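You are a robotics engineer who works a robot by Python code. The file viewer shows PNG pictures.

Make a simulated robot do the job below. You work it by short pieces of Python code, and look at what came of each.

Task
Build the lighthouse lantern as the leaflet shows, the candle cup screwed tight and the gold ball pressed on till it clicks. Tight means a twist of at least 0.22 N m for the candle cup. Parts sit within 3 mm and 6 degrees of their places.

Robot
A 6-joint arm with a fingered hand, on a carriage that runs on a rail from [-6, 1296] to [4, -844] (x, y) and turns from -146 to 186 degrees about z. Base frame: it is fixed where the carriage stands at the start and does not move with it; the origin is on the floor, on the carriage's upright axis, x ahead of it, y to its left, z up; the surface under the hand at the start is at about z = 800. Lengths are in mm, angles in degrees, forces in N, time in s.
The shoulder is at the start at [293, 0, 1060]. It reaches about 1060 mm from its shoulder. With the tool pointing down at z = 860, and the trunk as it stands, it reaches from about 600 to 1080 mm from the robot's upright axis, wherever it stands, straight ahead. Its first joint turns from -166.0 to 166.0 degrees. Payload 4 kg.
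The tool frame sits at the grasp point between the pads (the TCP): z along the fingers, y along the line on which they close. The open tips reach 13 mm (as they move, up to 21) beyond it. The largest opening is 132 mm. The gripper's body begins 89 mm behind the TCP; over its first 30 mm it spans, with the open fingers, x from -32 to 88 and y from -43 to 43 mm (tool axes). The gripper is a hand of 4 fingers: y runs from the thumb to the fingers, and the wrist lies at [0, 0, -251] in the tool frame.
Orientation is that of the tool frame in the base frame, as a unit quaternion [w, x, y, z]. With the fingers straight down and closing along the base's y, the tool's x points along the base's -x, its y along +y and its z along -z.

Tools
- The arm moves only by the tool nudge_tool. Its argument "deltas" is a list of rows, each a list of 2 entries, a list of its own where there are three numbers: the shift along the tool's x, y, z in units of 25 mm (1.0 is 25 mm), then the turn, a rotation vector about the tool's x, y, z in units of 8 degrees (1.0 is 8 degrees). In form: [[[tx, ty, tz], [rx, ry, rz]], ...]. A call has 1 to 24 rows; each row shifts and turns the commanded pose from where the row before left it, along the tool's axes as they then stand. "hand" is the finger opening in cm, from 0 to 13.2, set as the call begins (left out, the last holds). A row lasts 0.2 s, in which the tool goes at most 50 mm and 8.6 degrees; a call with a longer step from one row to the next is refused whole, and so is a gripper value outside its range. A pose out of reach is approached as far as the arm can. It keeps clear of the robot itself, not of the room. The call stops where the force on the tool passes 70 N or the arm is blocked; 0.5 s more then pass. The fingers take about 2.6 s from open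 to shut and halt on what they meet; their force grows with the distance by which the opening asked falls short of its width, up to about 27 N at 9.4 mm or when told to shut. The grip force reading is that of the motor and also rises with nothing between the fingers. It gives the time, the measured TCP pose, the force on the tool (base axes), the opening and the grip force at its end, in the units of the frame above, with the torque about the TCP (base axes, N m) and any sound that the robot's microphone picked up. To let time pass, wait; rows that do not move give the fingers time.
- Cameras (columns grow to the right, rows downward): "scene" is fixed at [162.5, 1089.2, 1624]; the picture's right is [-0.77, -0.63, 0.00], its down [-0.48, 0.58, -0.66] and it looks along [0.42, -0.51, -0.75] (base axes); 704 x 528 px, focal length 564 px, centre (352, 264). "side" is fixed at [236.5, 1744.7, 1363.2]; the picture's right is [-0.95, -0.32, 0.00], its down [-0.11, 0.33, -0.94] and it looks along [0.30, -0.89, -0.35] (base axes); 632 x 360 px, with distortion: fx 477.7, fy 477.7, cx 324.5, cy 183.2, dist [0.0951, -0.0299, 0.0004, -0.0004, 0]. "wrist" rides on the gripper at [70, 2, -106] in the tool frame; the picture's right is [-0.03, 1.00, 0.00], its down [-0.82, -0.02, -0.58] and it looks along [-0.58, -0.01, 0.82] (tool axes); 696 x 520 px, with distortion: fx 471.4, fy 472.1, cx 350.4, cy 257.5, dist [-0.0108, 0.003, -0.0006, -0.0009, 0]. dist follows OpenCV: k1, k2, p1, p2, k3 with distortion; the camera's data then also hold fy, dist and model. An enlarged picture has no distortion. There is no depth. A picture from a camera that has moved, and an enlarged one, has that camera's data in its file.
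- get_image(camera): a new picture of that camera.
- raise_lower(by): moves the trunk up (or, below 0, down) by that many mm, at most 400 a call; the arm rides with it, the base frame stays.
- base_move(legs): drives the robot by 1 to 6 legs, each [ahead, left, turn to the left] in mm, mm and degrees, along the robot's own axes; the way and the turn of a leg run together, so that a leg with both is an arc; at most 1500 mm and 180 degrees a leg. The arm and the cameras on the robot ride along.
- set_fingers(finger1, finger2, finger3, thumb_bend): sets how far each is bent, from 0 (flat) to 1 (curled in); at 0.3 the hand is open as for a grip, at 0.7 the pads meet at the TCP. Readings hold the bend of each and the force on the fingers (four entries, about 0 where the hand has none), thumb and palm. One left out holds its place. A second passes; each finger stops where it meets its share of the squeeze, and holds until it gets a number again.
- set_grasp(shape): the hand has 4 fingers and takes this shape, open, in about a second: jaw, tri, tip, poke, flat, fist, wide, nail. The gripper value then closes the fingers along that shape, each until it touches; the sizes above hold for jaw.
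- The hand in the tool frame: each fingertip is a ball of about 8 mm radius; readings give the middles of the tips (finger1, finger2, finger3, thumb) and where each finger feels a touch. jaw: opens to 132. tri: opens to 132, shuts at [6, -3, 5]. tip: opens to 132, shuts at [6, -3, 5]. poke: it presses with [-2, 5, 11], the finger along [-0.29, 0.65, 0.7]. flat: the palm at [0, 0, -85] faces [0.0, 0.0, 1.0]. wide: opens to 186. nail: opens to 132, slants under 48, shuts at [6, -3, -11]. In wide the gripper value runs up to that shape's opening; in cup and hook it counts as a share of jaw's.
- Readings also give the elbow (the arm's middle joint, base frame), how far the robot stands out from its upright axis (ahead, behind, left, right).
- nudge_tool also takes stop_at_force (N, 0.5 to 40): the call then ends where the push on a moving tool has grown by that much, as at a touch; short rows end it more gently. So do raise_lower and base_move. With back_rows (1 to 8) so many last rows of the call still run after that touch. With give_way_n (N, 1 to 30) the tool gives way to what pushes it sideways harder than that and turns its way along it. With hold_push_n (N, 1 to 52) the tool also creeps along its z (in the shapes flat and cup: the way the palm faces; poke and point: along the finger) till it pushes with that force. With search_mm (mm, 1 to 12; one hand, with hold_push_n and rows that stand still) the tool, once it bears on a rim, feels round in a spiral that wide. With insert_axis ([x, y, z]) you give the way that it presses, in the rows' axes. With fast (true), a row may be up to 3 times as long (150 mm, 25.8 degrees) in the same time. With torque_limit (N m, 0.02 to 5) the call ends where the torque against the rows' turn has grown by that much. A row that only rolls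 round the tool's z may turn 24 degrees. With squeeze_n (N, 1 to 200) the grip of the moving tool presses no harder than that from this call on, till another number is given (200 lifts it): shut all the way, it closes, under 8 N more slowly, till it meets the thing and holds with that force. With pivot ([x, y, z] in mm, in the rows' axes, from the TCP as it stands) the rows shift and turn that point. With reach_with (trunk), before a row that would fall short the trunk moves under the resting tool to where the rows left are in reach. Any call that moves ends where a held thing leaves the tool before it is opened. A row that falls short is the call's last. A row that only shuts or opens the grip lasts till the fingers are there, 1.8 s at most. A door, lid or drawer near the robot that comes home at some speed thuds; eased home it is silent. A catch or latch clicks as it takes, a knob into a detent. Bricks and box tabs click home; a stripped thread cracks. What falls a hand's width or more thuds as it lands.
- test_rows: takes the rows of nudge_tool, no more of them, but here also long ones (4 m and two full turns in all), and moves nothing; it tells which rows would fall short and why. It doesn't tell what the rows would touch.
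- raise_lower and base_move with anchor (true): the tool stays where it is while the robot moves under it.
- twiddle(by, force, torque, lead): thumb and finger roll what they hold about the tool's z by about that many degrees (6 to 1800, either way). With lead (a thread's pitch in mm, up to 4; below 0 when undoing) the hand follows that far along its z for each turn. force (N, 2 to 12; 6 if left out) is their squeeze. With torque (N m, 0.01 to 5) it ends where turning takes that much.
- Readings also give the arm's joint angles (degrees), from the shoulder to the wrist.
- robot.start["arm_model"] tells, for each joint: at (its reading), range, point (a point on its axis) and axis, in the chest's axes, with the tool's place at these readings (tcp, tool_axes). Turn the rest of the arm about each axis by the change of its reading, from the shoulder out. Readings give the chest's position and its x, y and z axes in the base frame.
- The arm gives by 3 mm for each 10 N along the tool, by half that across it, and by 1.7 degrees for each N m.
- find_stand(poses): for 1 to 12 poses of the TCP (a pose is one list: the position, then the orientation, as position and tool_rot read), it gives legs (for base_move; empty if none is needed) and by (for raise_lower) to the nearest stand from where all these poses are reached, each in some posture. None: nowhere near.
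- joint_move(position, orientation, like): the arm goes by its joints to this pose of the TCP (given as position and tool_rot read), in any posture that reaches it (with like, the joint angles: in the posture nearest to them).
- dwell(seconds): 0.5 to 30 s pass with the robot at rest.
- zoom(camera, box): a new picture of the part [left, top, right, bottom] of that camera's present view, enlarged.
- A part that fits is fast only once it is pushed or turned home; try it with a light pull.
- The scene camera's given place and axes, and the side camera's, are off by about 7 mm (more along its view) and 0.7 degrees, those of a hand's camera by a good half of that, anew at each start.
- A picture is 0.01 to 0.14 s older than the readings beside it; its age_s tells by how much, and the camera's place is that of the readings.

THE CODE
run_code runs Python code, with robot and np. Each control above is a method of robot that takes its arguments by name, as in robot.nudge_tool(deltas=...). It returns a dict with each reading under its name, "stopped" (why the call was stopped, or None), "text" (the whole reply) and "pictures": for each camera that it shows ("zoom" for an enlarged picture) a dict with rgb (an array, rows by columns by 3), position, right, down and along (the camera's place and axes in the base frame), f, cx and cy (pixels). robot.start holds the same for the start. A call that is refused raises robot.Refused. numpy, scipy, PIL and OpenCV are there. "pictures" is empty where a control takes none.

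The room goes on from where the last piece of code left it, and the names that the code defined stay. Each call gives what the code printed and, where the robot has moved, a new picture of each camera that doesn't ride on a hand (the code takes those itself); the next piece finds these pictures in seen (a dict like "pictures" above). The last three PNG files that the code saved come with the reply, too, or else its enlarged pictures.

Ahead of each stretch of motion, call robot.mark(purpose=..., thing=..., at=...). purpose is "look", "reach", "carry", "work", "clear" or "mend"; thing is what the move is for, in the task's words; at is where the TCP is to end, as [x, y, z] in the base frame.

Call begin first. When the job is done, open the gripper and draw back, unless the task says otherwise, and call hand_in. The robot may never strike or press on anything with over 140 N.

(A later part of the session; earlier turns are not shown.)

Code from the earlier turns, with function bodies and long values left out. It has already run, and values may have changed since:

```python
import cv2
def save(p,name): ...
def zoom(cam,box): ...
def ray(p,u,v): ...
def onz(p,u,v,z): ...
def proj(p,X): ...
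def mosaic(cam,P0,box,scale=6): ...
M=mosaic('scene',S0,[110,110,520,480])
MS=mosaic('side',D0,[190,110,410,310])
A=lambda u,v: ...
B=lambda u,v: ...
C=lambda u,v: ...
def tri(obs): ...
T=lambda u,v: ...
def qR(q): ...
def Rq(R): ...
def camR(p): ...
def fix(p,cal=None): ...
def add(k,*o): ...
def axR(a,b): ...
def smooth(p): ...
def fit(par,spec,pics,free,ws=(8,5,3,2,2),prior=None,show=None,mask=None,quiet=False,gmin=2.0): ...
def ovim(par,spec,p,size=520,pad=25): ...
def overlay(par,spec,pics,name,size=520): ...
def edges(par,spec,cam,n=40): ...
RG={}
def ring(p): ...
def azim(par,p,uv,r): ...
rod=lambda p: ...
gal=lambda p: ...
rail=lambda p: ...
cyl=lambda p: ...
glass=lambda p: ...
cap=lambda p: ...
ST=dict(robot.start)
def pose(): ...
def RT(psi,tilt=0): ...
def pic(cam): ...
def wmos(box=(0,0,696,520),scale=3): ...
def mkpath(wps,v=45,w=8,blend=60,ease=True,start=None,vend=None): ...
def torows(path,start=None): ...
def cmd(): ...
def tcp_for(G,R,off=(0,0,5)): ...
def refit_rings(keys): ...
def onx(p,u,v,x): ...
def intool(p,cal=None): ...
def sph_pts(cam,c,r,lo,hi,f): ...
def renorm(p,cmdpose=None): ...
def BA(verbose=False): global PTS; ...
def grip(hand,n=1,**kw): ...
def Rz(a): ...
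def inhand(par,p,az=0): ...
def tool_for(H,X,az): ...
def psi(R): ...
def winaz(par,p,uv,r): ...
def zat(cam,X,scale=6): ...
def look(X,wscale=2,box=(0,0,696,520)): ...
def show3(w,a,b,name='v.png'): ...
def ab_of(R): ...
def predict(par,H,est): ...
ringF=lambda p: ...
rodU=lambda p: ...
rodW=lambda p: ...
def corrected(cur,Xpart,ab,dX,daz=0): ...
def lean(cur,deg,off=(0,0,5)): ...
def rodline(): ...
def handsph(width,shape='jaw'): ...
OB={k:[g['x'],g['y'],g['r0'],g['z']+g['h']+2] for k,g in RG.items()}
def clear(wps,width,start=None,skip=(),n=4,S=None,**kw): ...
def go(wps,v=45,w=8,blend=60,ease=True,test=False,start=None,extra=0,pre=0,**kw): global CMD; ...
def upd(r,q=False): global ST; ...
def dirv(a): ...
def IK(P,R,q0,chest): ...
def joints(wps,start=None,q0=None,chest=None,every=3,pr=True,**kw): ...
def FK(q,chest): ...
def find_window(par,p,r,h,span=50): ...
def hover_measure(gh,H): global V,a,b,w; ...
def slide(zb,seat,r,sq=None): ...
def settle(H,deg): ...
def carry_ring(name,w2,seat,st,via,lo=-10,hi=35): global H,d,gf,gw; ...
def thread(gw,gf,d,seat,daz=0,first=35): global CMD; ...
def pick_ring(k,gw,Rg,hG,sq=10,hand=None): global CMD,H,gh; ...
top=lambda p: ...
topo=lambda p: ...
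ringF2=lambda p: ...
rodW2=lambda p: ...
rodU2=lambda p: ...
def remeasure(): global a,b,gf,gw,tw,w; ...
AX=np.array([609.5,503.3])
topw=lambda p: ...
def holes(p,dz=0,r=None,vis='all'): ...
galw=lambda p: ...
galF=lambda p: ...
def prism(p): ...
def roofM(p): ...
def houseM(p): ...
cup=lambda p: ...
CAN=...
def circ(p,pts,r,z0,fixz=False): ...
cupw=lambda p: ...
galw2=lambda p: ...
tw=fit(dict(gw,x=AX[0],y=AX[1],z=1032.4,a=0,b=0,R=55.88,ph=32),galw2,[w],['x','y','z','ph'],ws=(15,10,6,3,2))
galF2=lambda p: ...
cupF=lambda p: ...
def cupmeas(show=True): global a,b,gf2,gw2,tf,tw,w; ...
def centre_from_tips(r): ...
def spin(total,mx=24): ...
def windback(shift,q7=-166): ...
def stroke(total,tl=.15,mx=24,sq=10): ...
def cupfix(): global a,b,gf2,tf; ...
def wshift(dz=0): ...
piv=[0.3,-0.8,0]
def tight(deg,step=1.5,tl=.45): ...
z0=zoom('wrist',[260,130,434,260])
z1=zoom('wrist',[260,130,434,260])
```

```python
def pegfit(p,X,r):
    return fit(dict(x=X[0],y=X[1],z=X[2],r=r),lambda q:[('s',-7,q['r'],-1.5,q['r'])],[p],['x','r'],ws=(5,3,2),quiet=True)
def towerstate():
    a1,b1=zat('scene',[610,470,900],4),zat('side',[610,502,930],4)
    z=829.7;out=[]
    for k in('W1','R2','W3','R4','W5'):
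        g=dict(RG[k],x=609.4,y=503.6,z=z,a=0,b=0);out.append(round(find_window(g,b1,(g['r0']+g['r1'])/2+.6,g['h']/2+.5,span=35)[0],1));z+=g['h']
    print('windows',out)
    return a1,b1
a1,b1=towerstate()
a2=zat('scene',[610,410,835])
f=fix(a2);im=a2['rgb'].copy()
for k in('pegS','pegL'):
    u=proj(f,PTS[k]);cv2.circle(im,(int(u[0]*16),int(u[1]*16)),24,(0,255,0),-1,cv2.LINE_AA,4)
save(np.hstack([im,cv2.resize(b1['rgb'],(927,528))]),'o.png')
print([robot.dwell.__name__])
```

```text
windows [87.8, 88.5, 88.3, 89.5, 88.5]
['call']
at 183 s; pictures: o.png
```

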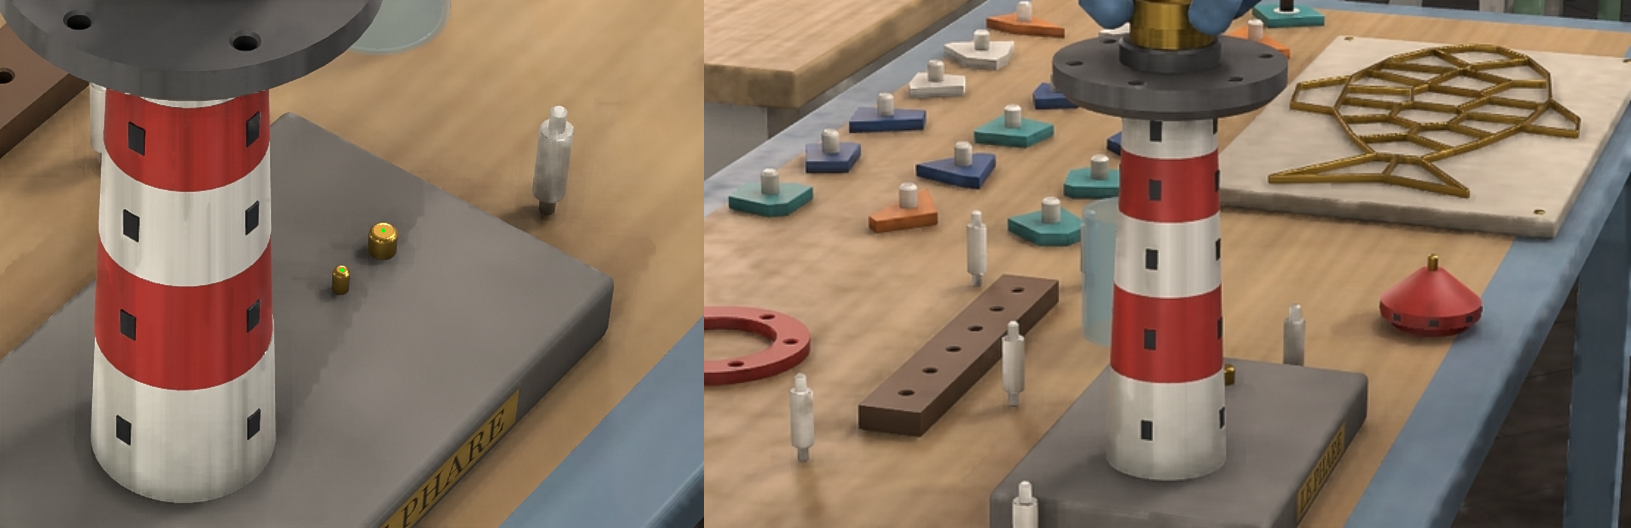

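```python
r=tight(16,step=4,tl=.2);cupfix();print(ST['joint angles'],ST['finger forces']);a1,b1=towerstate()
```

```text
t 185.1 pos [608.3, 504.3, 1063.5] tilt 0.1 psi -105.7 F [0.2, -0.2, -0.1] T [-0.01, -0.08, 0.35] w 29.4 gf 13.9
{'ph': 27.41} med 0.73 n [108, 93]
{'z': 1064.21} med 0.5 n [35, 50]
gap -0.18755658918485096
[-27.0, 7.4, 0.0, 113.6, -0.1, 59.0, 57.7] [17.7, 11.8, 17.1, 0.1, 11.6, 0.0]
windows [87.8, 88.5, 88.0, 89.5, 88.5]
at 185 s; pictures: scene, side, o.png
```

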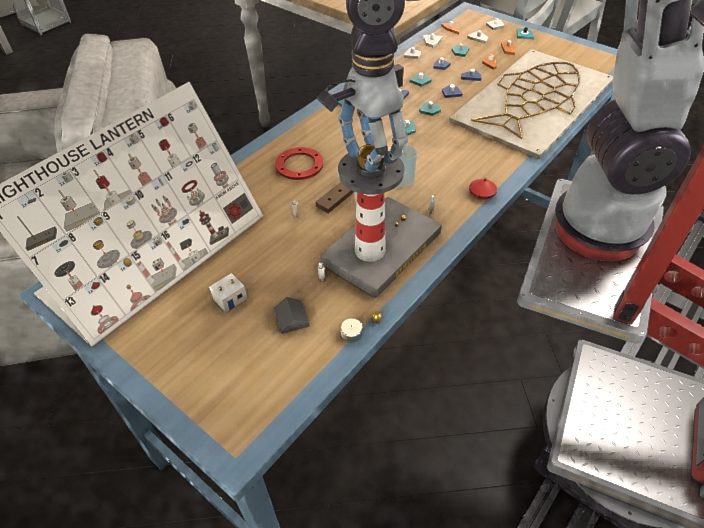

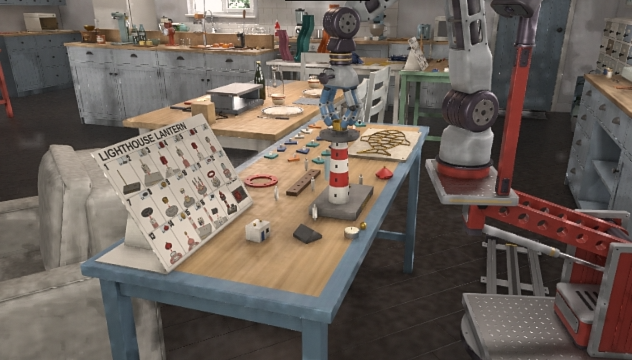

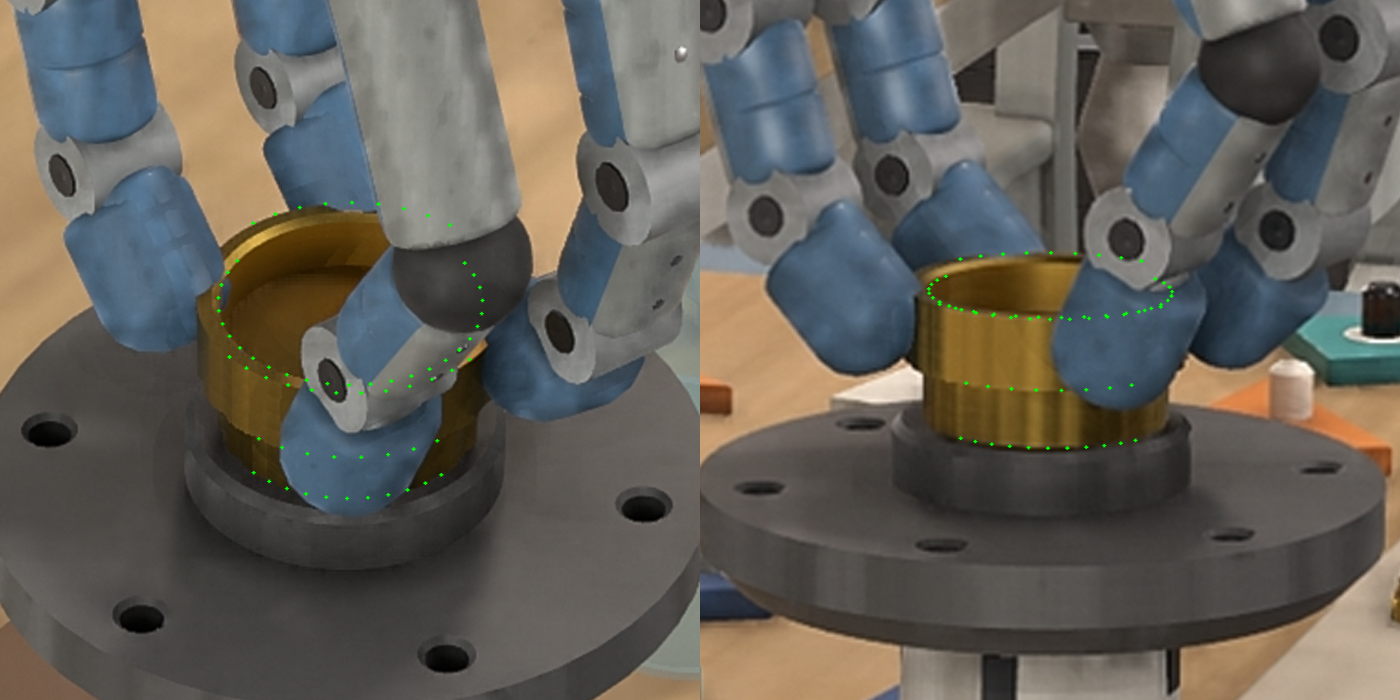

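```python
print(PTS['rodbase'],PTS['pegS'],PTS['pegL'])
def baseM(p):
    Q=Rz(p['ph']);P=lambda *v:Q@np.array(v)
    return [('l',P(-p['W'],-140,0),P(-p['W'],-40,0)),('l',P(-p['W'],-40,0),P(-p['W'],65,0)),('l',P(p['W2'],-140,27),P(p['W2'],-40,27)),('l',P(p['W2'],-40,27),P(p['W2'],65,27)),('l',P(-60,p['L'],0),P(50,p['L'],0)),('l',P(-60,-p['L2'],27),P(60,-p['L2'],27))]
f=fix(M)
for uv,z in(((752,1125),801),((1135,745),801),((818,520),828),((412,878),828),((1140,685),828)):print(onz(f,*B(*uv),z))
BS=fit(dict(x=609.4,y=503.2,z=801,ph=0.5,W=70,W2=70,L=75,L2=160),baseM,[M,MS],['ph','W','W2','L','L2'],ws=(25,15,8,5,3,2),show='o.png')
w=renorm(wmos(scale=2));w['wk']=1.5
tw=fit(dict(tw,x=609.7,y=503.7,z=1032.4,ph=27.4),galw2,[w],['x','y','z','ph'],ws=(22,15,10,6,3,2));save(w['rgb'],'w.png')
```

```text
[609.15 502.63 828.88] [610.26 415.71 836.44] [610.53 391.85 836.92]
[540.09 568.84 801.  ]
[539.66 355.01 801.  ]
[676.78 355.69 828.  ]
[674.53 575.01 828.  ]
[541.56 354.22 828.  ]
{'ph': 0.43, 'W': 68.53, 'W2': 68.55, 'L': 68.06, 'L2': 148.75} med 0.28 n [67, 58]
{'x': 608.4, 'y': 503.75, 'z': 1031.35, 'ph': 27.36} med 0.15 n [75]
at 185 s; pictures: o.png, w.png
```

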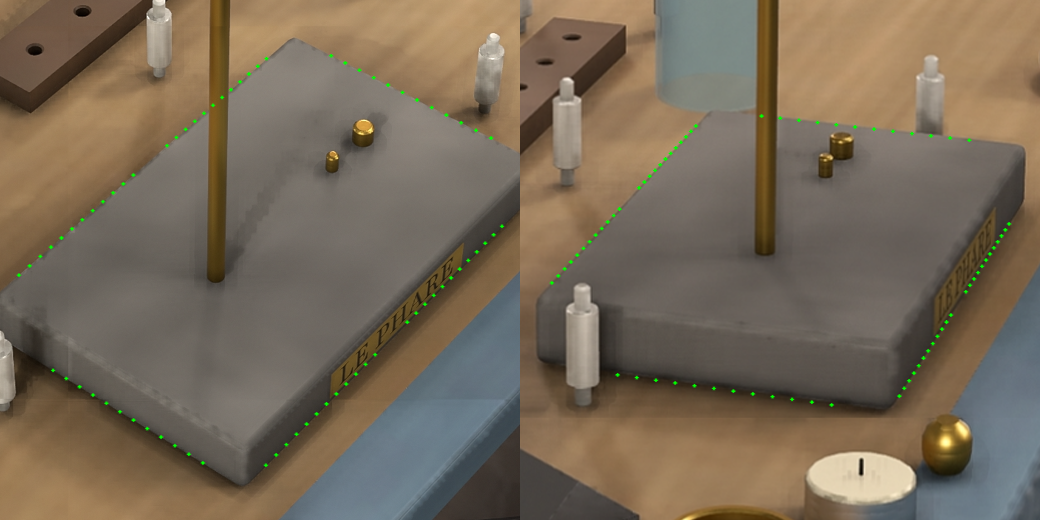

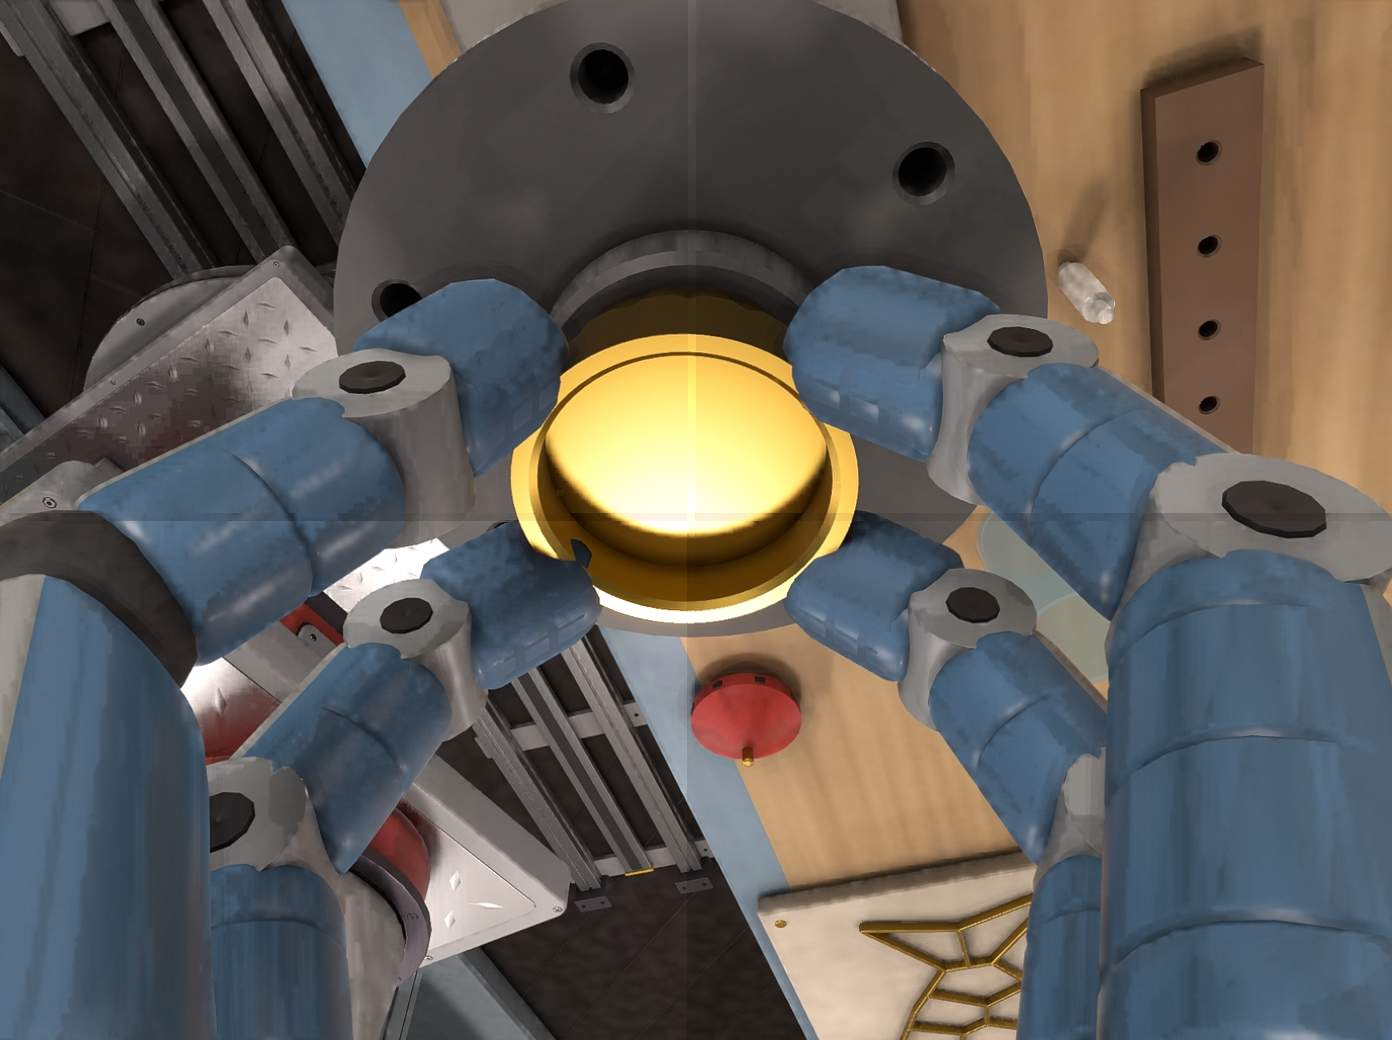

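```python
BASEAZ=0.5
CMD=(w['est'][0],w['est'][1])
Rg=RT(psi(CMD[1]),0);Pg=np.array([tw['x'],tw['y'],tw['z']+.3])+Rg@[.85,.6,0]
robot.mark(purpose='mend',thing='grey gallery',at=Pg.tolist())
go([(Pg,Rg)],v=12,hand=12.0,pre=1)
r=grip(0,squeeze_n=20)
r=upd(robot.nudge_tool(deltas=[[[0,0,0],[0,0,-1/8]]]*4,torque_limit=.9))
w=renorm(wmos(scale=2));w['wk']=1.5
tw=fit(dict(tw,x=609.2,y=503.7,z=1032.,ph=29.5),galw2,[w],['x','y','z','ph'],ws=(22,15,10,6,3,2));save(w['rgb'],'w.png');a1,b1=towerstate()
```

```text
t 189.5 pos [609.6, 503.8, 1030.8] tilt 0.2 psi -106.5 F [-0.7, -0.9, 0.0] T [-0.03, 0.0, 0.03] w 118.9 gf 0.1
   err [ 0.4  -0.61 -0.85] [-0.14  0.18 -0.8 ] 6 rows
t 190.6 pos [610.0, 503.7, 1030.8] tilt 0.2 psi -106.5 F [2.8, -1.5, -0.5] T [0.04, 0.03, 0.0] w 104.2 gf 3.7
    ['mean force: [-0.21, -0.33, -0.39]']
    [0.9, 0.9, 0.2, 0.1, 0.0, 0.1] [[17.8, 56.7, 4.9], [-17.8, 57.2, 5.0], [-17.5, -61.3, 5.5], [17.4, -66.9, 5.0]]
t 192.0 pos [609.3, 503.7, 1030.9] tilt 0.2 psi -103.6 F [5.4, -0.6, -2.1] T [-0.03, 0.01, -0.71] w 97.5 gf 20.1
{'x': 607.94, 'y': 503.44, 'z': 1030.68, 'ph': 29.33} med 0.15 n [91]
windows [87.8, 88.5, 87.8, 89.5, 89.5]
at 192 s; pictures: scene, side, w.png
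```

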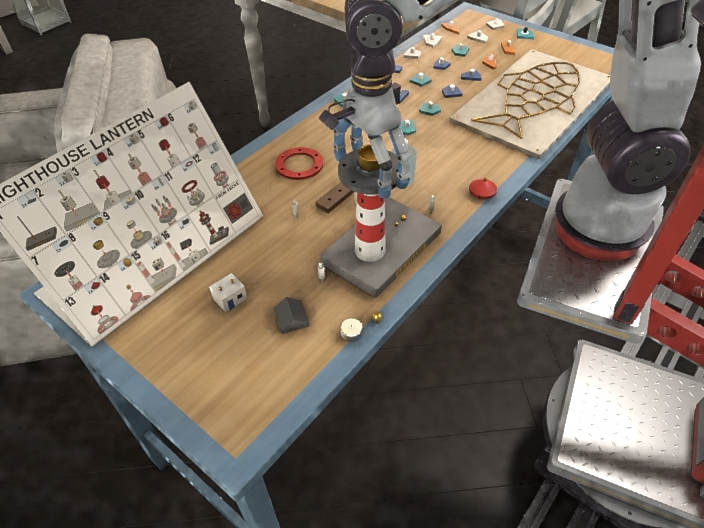

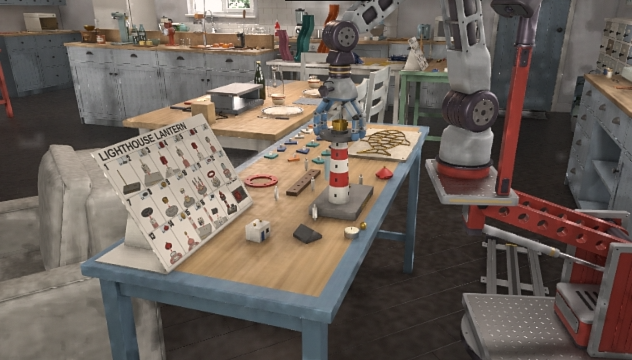

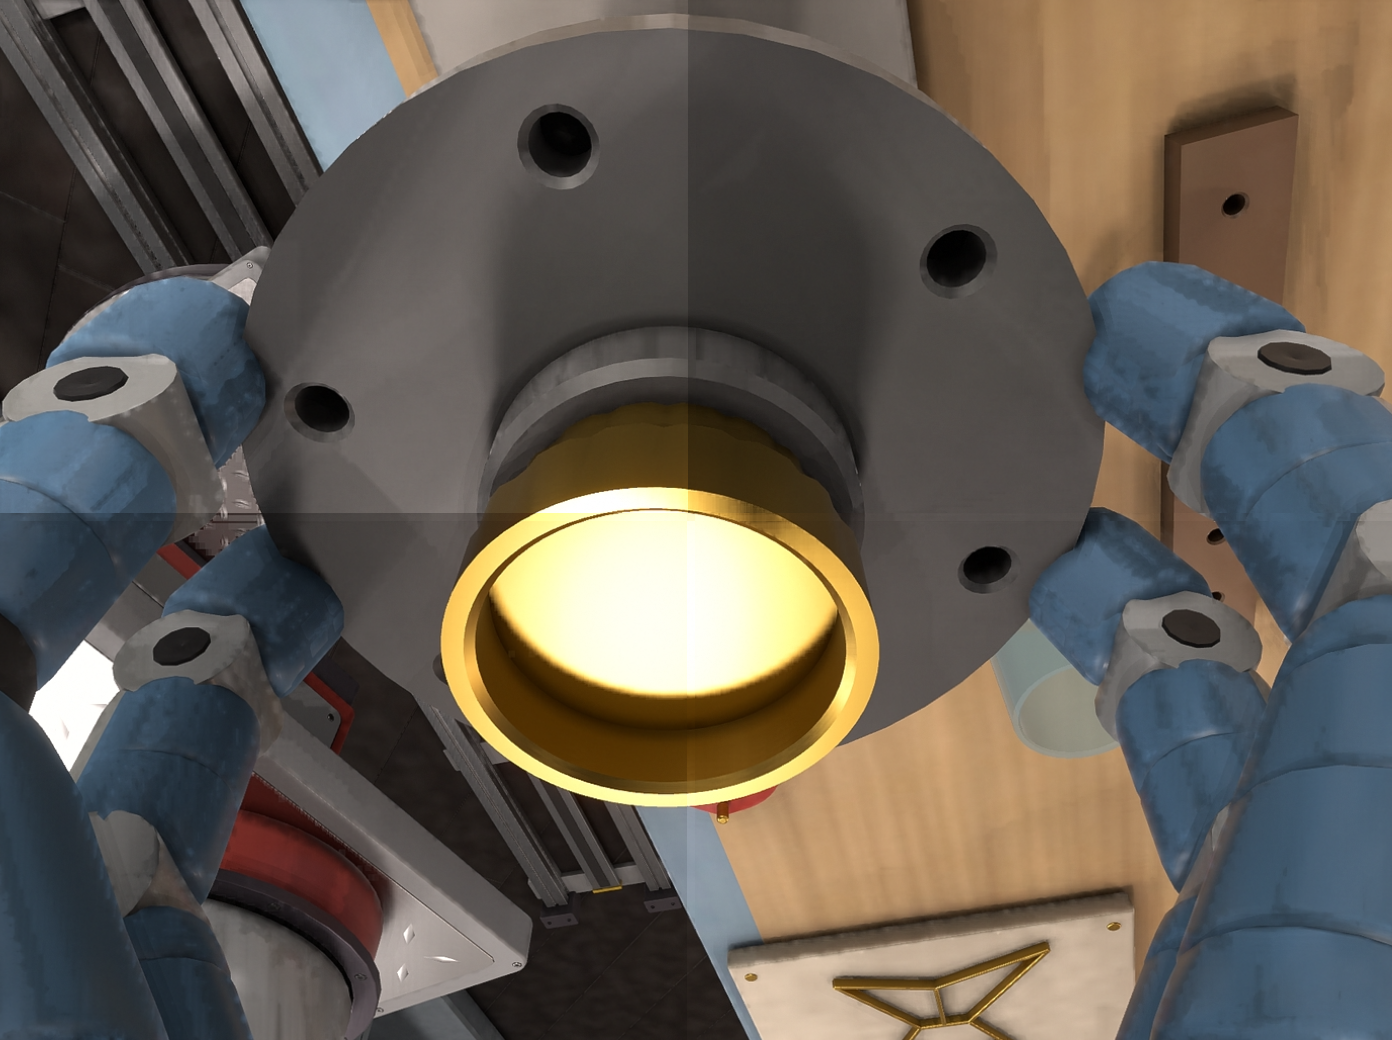

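```python
CMD=(w['est'][0],RT(-102.5,0))
Pg=np.array([tw['x'],tw['y'],tw['z']+31.8])+CMD[1]@[.85,.6,0]
robot.mark(purpose='work',thing='candle cup',at=Pg.tolist())
go([(Pg,CMD[1])],v=14,hand=11.4,pre=1)
r=grip(0,squeeze_n=14)
if min(r['finger forces'][:3])<3:r=grip(0)
piv=(centre_from_tips(r)*.7).tolist();print(piv)
z0=zoom('wrist',[260,130,434,260]);q0=ST['joint angles'][6]
r=tight(3,step=1,tl=.5);z1=zoom('wrist',[260,130,434,260]);print(ST['joint angles'][6]-q0)
cupfix();save(np.vstack([z0['rgb'][:300],z1['rgb'][:300]]),'o.png')
```

```text
t 195.4 pos [607.0, 503.8, 1063.2] tilt 0.1 psi -102.5 F [0.2, -0.6, -0.8] T [0.01, 0.0, -0.03] w 114.5 gf 0.1
   err [-1.71 -0.34  0.72] [ 0.09  0.07 -0.  ] 6 rows
t 199.6 pos [607.0, 502.5, 1063.0] tilt 0.2 psi -102.3 F [0.8, -0.3, 0.2] T [-0.03, -0.03, 0.02] w 27.1 gf 14.2
    ['mean force: [0.11, -0.13, 0.08]']
    [12.2, 13.3, 11.5, 0.0, 11.8, 0.0] [[18.4, 21.3, 4.5], [-17.1, 22.0, 4.8], [-18.4, -19.3, 3.9], [19.2, -20.1, 4.7]]
[0.02010069444444606, 0.6824999999999991, 0.0]
t 200.4 pos [607.4, 502.7, 1063.1] tilt 0.2 psi -105.0 F [-1.4, -1.7, 0.2] T [-0.01, -0.01, 0.1] w 26.9 gf 13.9
2.299999999999997
{'ph': 28.23} med 0.66 n [108, 98]
{'z': 1064.19} med 0.53 n [37, 50]
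gap -0.20757879077973485
at 200 s; pictures: scene, side, o.png
```

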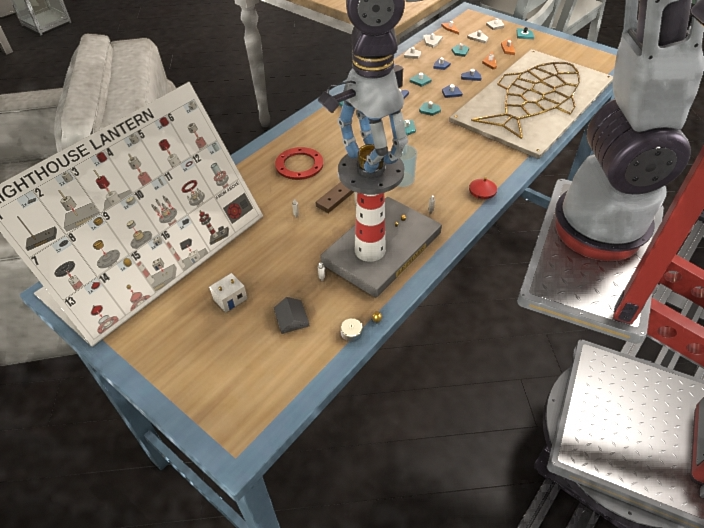

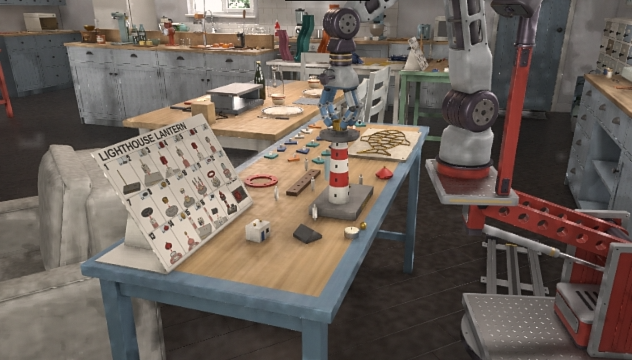

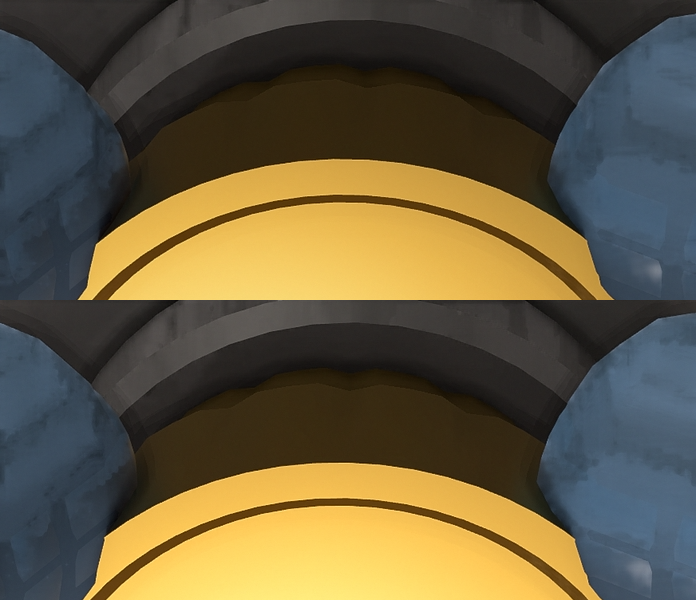

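```python
r=tight(5,step=1.25,tl=.35);z2=zoom('wrist',[260,130,434,260]);print(ST['joint angles'][6]-q0)
cupfix();save(np.vstack([z0['rgb'][:220],z1['rgb'][:220],z2['rgb'][:220]]),'o.png')
```

```text
t 201.8 pos [607.4, 502.6, 1063.3] tilt 0.3 psi -109.8 F [0.4, 0.0, -2.7] T [0.0, 0.03, 0.34] w 26.6 gf 14.3
7.199999999999996
{'ph': 27.67} med 0.73 n [114, 92]
{'z': 1064.19} med 0.5 n [37, 49]
gap -0.21101628162091401
at 202 s; pictures: scene, side, o.png
```

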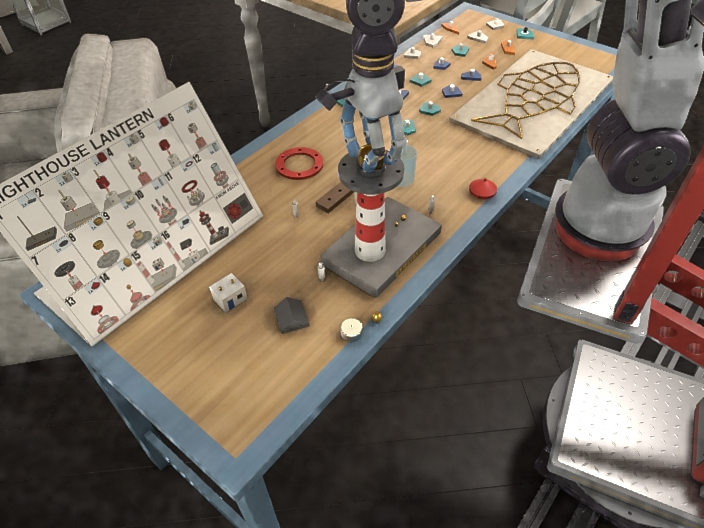

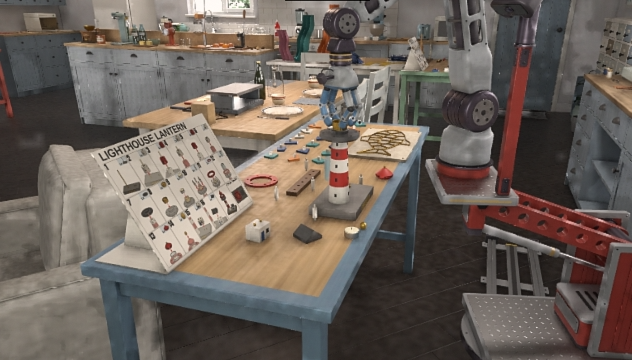

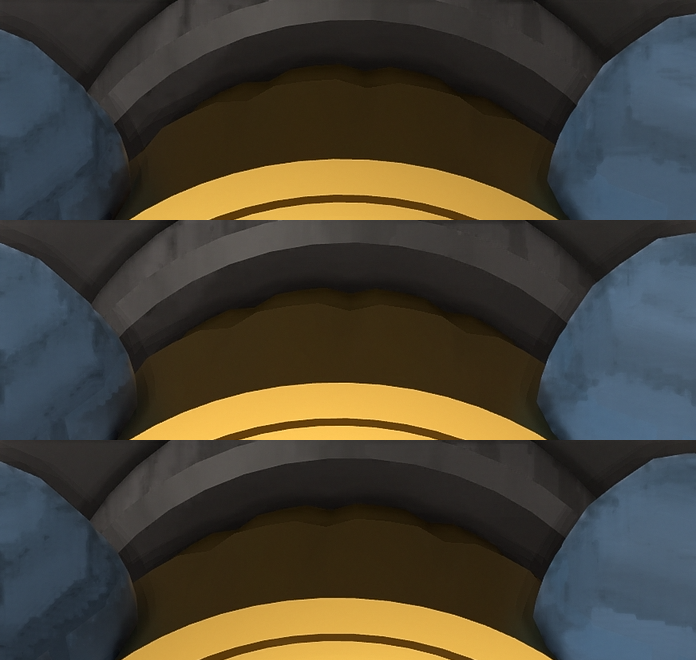

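```python
w=renorm(wmos(scale=2));CMD=(w['est'][0],RT(-110.4,0));OB.pop('cup');OB['cupT']=[*AX,23,1064.3,1042]
g=CAN;Rg=RT(-110,0);Pg=tcp_for([g['x'],g['y'],801+13],Rg)
wps=[(CMD[0]+[0,0,40],CMD[1],15),([530,650,1085],Rg,50),(Pg+[0,0,38],Rg)]
clear(wps+[(Pg,Rg)],46,n=6);t=go(wps+[(Pg,Rg)],test=True);print(t);joints(wps+[(Pg,Rg)])
assert 'every row' in t
robot.mark(purpose='clear',thing='candle cup',at=wps[0][0].tolist())
r=grip(4.6)
robot.mark(purpose='reach',thing='candle',at=Pg.tolist())
r=go(wps)
V=look([g['x'],g['y'],825]);show3(*V);w,a,b=V
```

```text
clear cupT (1.3, [608.0, 503.0, 1069.0], [18.0, 31.0, 5.0])
  clear table (3.5, [526.0, 660.0, 819.0], [18.0, 31.0, 5.0])
  clear wick (7.3, [526.0, 660.0, 825.0], [18.0, -31.0, 5.0])
  clear boss (13.1, [608.0, 503.0, 1069.0], [18.0, 31.0, 5.0])
  clear gal (21.1, [608.0, 503.0, 1069.0], [18.0, 31.0, 5.0])
  clear rodtop (23.4, [608.0, 503.0, 1069.0], [18.0, 31.0, 5.0])
12 rows: every row is in reach
 min [-47.   6.   0. 103.   0.  30.  62.   0.] max [-27.  37.   0. 113.   0.  64.  81.   0.] step [3. 2. 0. 2. 0. 3. 3.] end [-47.  37.   0. 113.   0.  30.  81.]
t 203.9 pos [607.3, 503.3, 1063.5] tilt 0.4 psi -110.4 F [0.2, -0.5, -0.1] T [0.02, -0.01, 0.0] w 48.1 gf 0.1
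    ['mean force: [-0.12, -0.22, -1.46]']
    [0.1, 0.1, 0.0, 0.0, 0.0, 0.0] [[17.7, 31.0, 5.1], [-18.3, 31.6, 4.6], [-17.2, -31.9, 5.0], [19.2, -30.8, 4.7]]
t 206.5 pos [523.4, 660.4, 857.4] tilt 0.1 psi -110.0 F [0.4, 0.6, -0.1] T [0.0, 0.01, -0.04] w 48.1 gf 0.1
   err [-2.8   0.17  0.4 ] [0.09 0.07 0.05] 11 rows
at 207 s; pictures: scene, side, v.png
```

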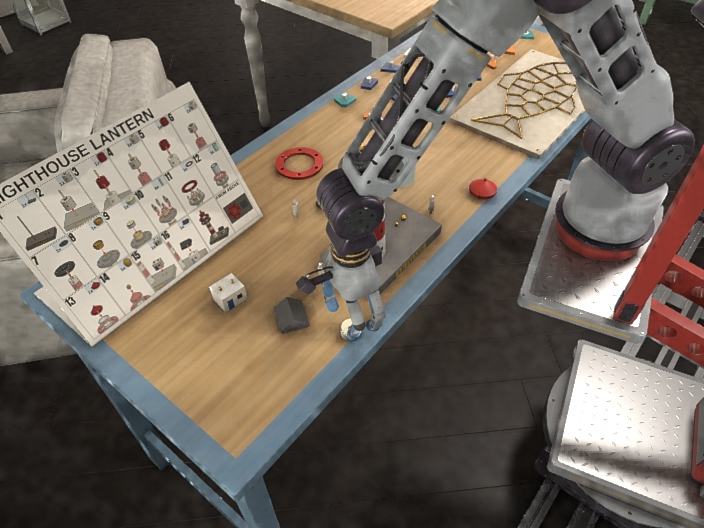

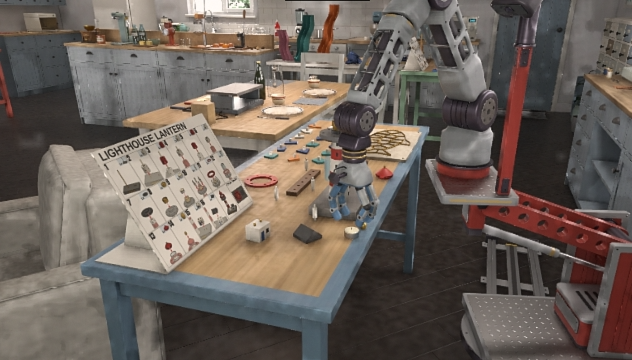

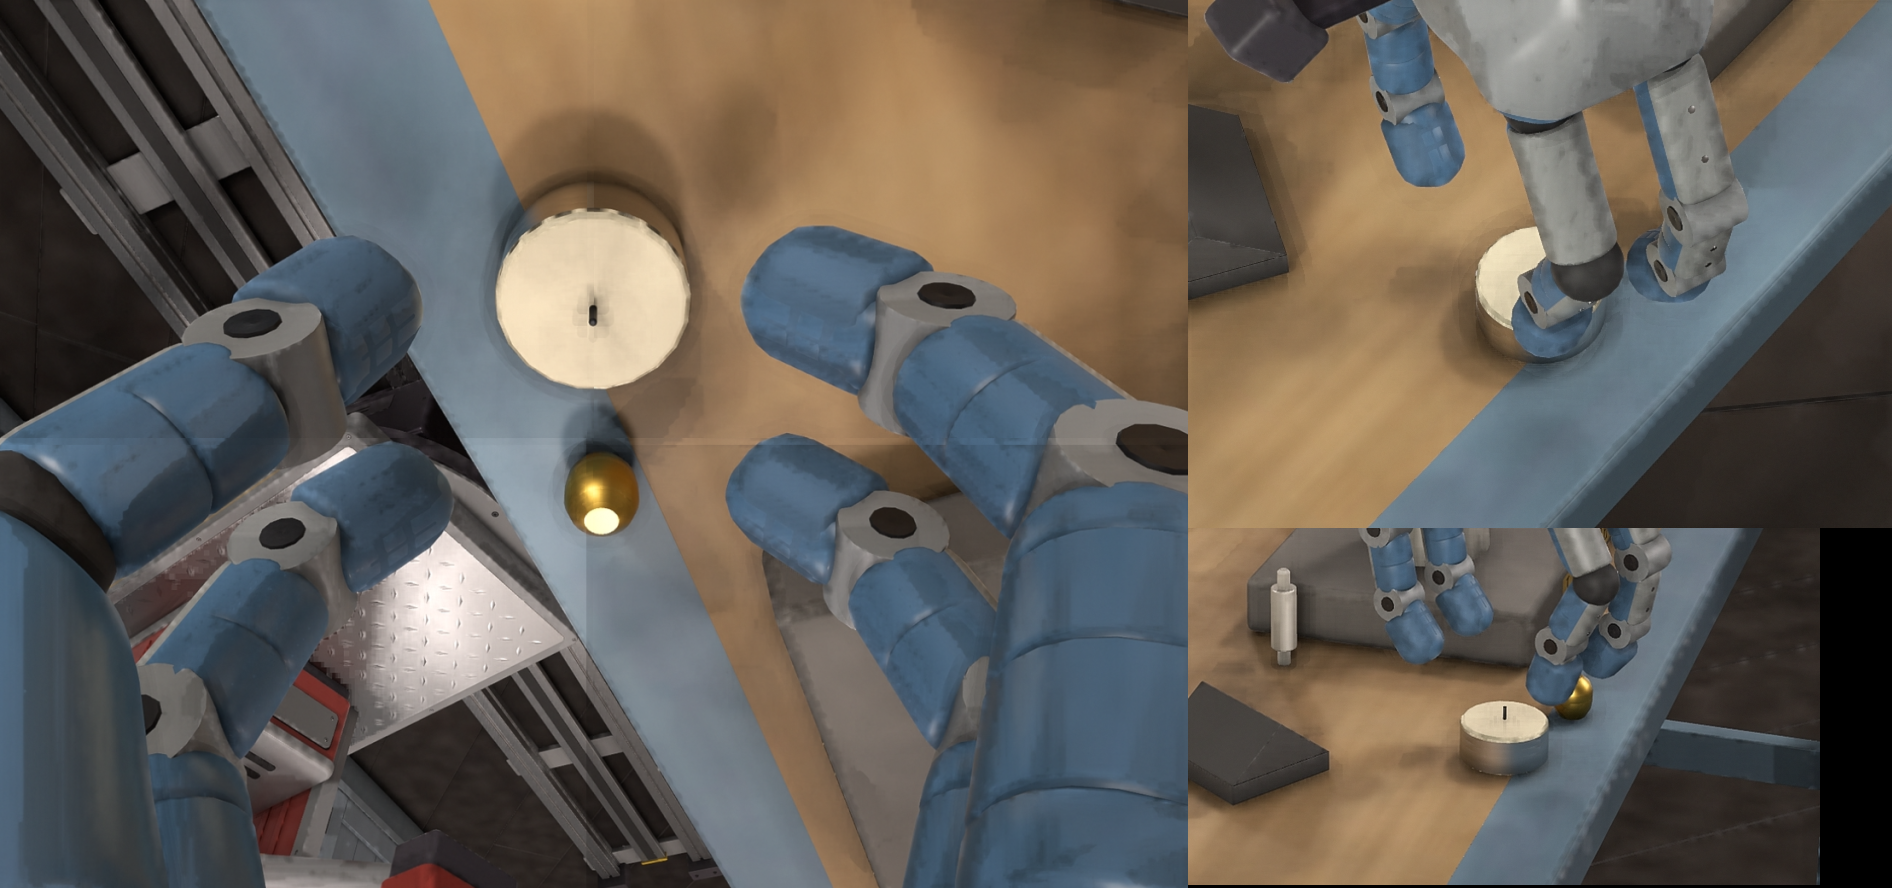

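```python
K=1040/888;BIAS=np.array([.85,.5,0])
X=circ(w,[(497*K,297*K),(691*K,297*K),(595*K,390*K),(594*K,208*K)],19,817,True);print(X)
canw=lambda p:[('c',p['h']-1.2,p['R'],(75,110)),('c',p['h']-1.2,p['R'],(250,285)),('c',p['h'],p['rt'],(130,230)),('c',0,p['R'],(-60,60))]
gw=fit(dict(x=X[0],y=X[1],z=801,R=19.05,h=17.5,rt=18.3),canw,[w],['x','y','z','h'],ws=(5,3,2),prior={'z':1,'h':1})
cf=fit(dict(gw,x=526.2,y=660.2,z=801),lambda p:[('s',2,p['R'],p['h']-2,p['R']),('c',p['h'],p['rt'],'back'),('c',0,p['R'],(-50,50))],[MS,M],['x','y','z','h','R'],ws=(3,2))
save(np.hstack([ovim(gw,canw,w),ovim(cf,canw,MS),ovim(cf,canw,M)]),'o.png')
```

```text
[525.31 659.7  817.  ]
{'x': 525.13, 'y': 659.7, 'z': 800.95, 'h': 17.12} med 0.36 n [34]
{'x': 526.15, 'y': 660.33, 'z': 800.11, 'h': 18.97, 'R': 19.21} med 0.26 n [47, 42]
at 207 s; pictures: o.png
```

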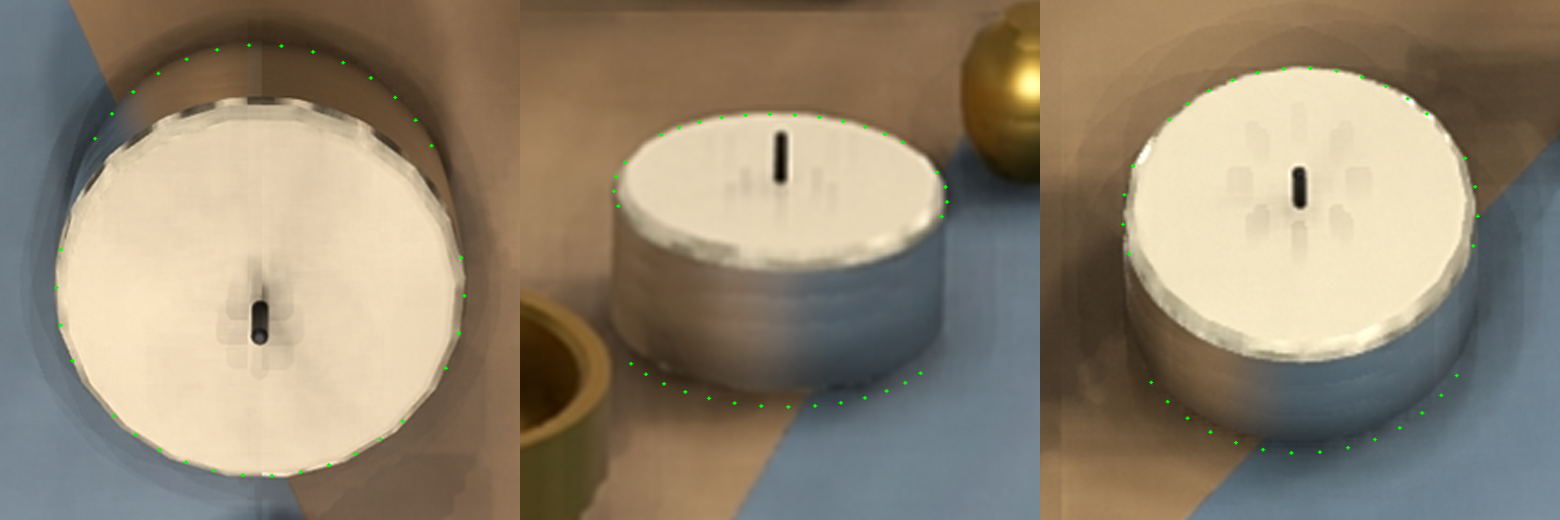

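```python
CMD=(w['est'][0],CMD[1]);Pg=tcp_for([gw['x'],gw['y'],gw['z']+13],Rg)+Rg@BIAS
go([(Pg,Rg)],v=16,hand=3.8);r=grip(0,squeeze_n=6)
if min(r['finger forces'][:3])<1.5:r=grip(0)
w2=renorm(wmos(scale=2),CMD);w2['wk']=1.5;CMD=(w2['est'][0],CMD[1]);save(w2['rgb'],'w.png')
canw=lambda p:[('c',p['h']-1.2,p['R'],(80,100)),('c',p['h']-1.2,p['R'],(260,280)),('c',p['h'],p['rt'],(150,210)),('c',0,p['R'],(-30,30)),('c',p['h']-1.2,p['R'],(-30,30))]
gh=fit(dict(gw,x=CMD[0][0],y=CMD[0][1],z=CMD[0][2]-18),canw,[w2],['x','y','z'],ws=(12,8,5,3,2),show='o.png');H=inhand(gh,w2);print(H[0],centre_from_tips(r))
```

```text
t 208.0 pos [525.3, 661.4, 819.0] tilt 0.3 psi -110.0 F [-0.4, -1.5, 0.0] T [0.01, 0.0, 0.04] w 35.8 gf 0.1
   err [-0.59  1.08  0.05] [0.25 0.04 0.05] 5 rows
t 209.5 pos [525.2, 661.4, 819.0] tilt 0.3 psi -110.0 F [0.5, 0.1, -0.1] T [0.04, -0.01, 0.05] w 15.4 gf 5.9
    ['mean force: [-0.01, -0.17, -0.13]']
    [4.6, 6.7, 6.2, 0.0, 3.0, 0.0] [[17.8, 12.7, 4.2], [-17.6, 18.5, 5.9], [-18.6, -17.5, 4.2], [18.7, -12.6, 4.1]]
{'x': 524.42, 'y': 659.4, 'z': 801.4} med 0.22 n [21]
[-2.64 -0.38 17.45] [-2.28  0.27  0.  ]
at 209 s; pictures: scene, side, w.png, o.png
```

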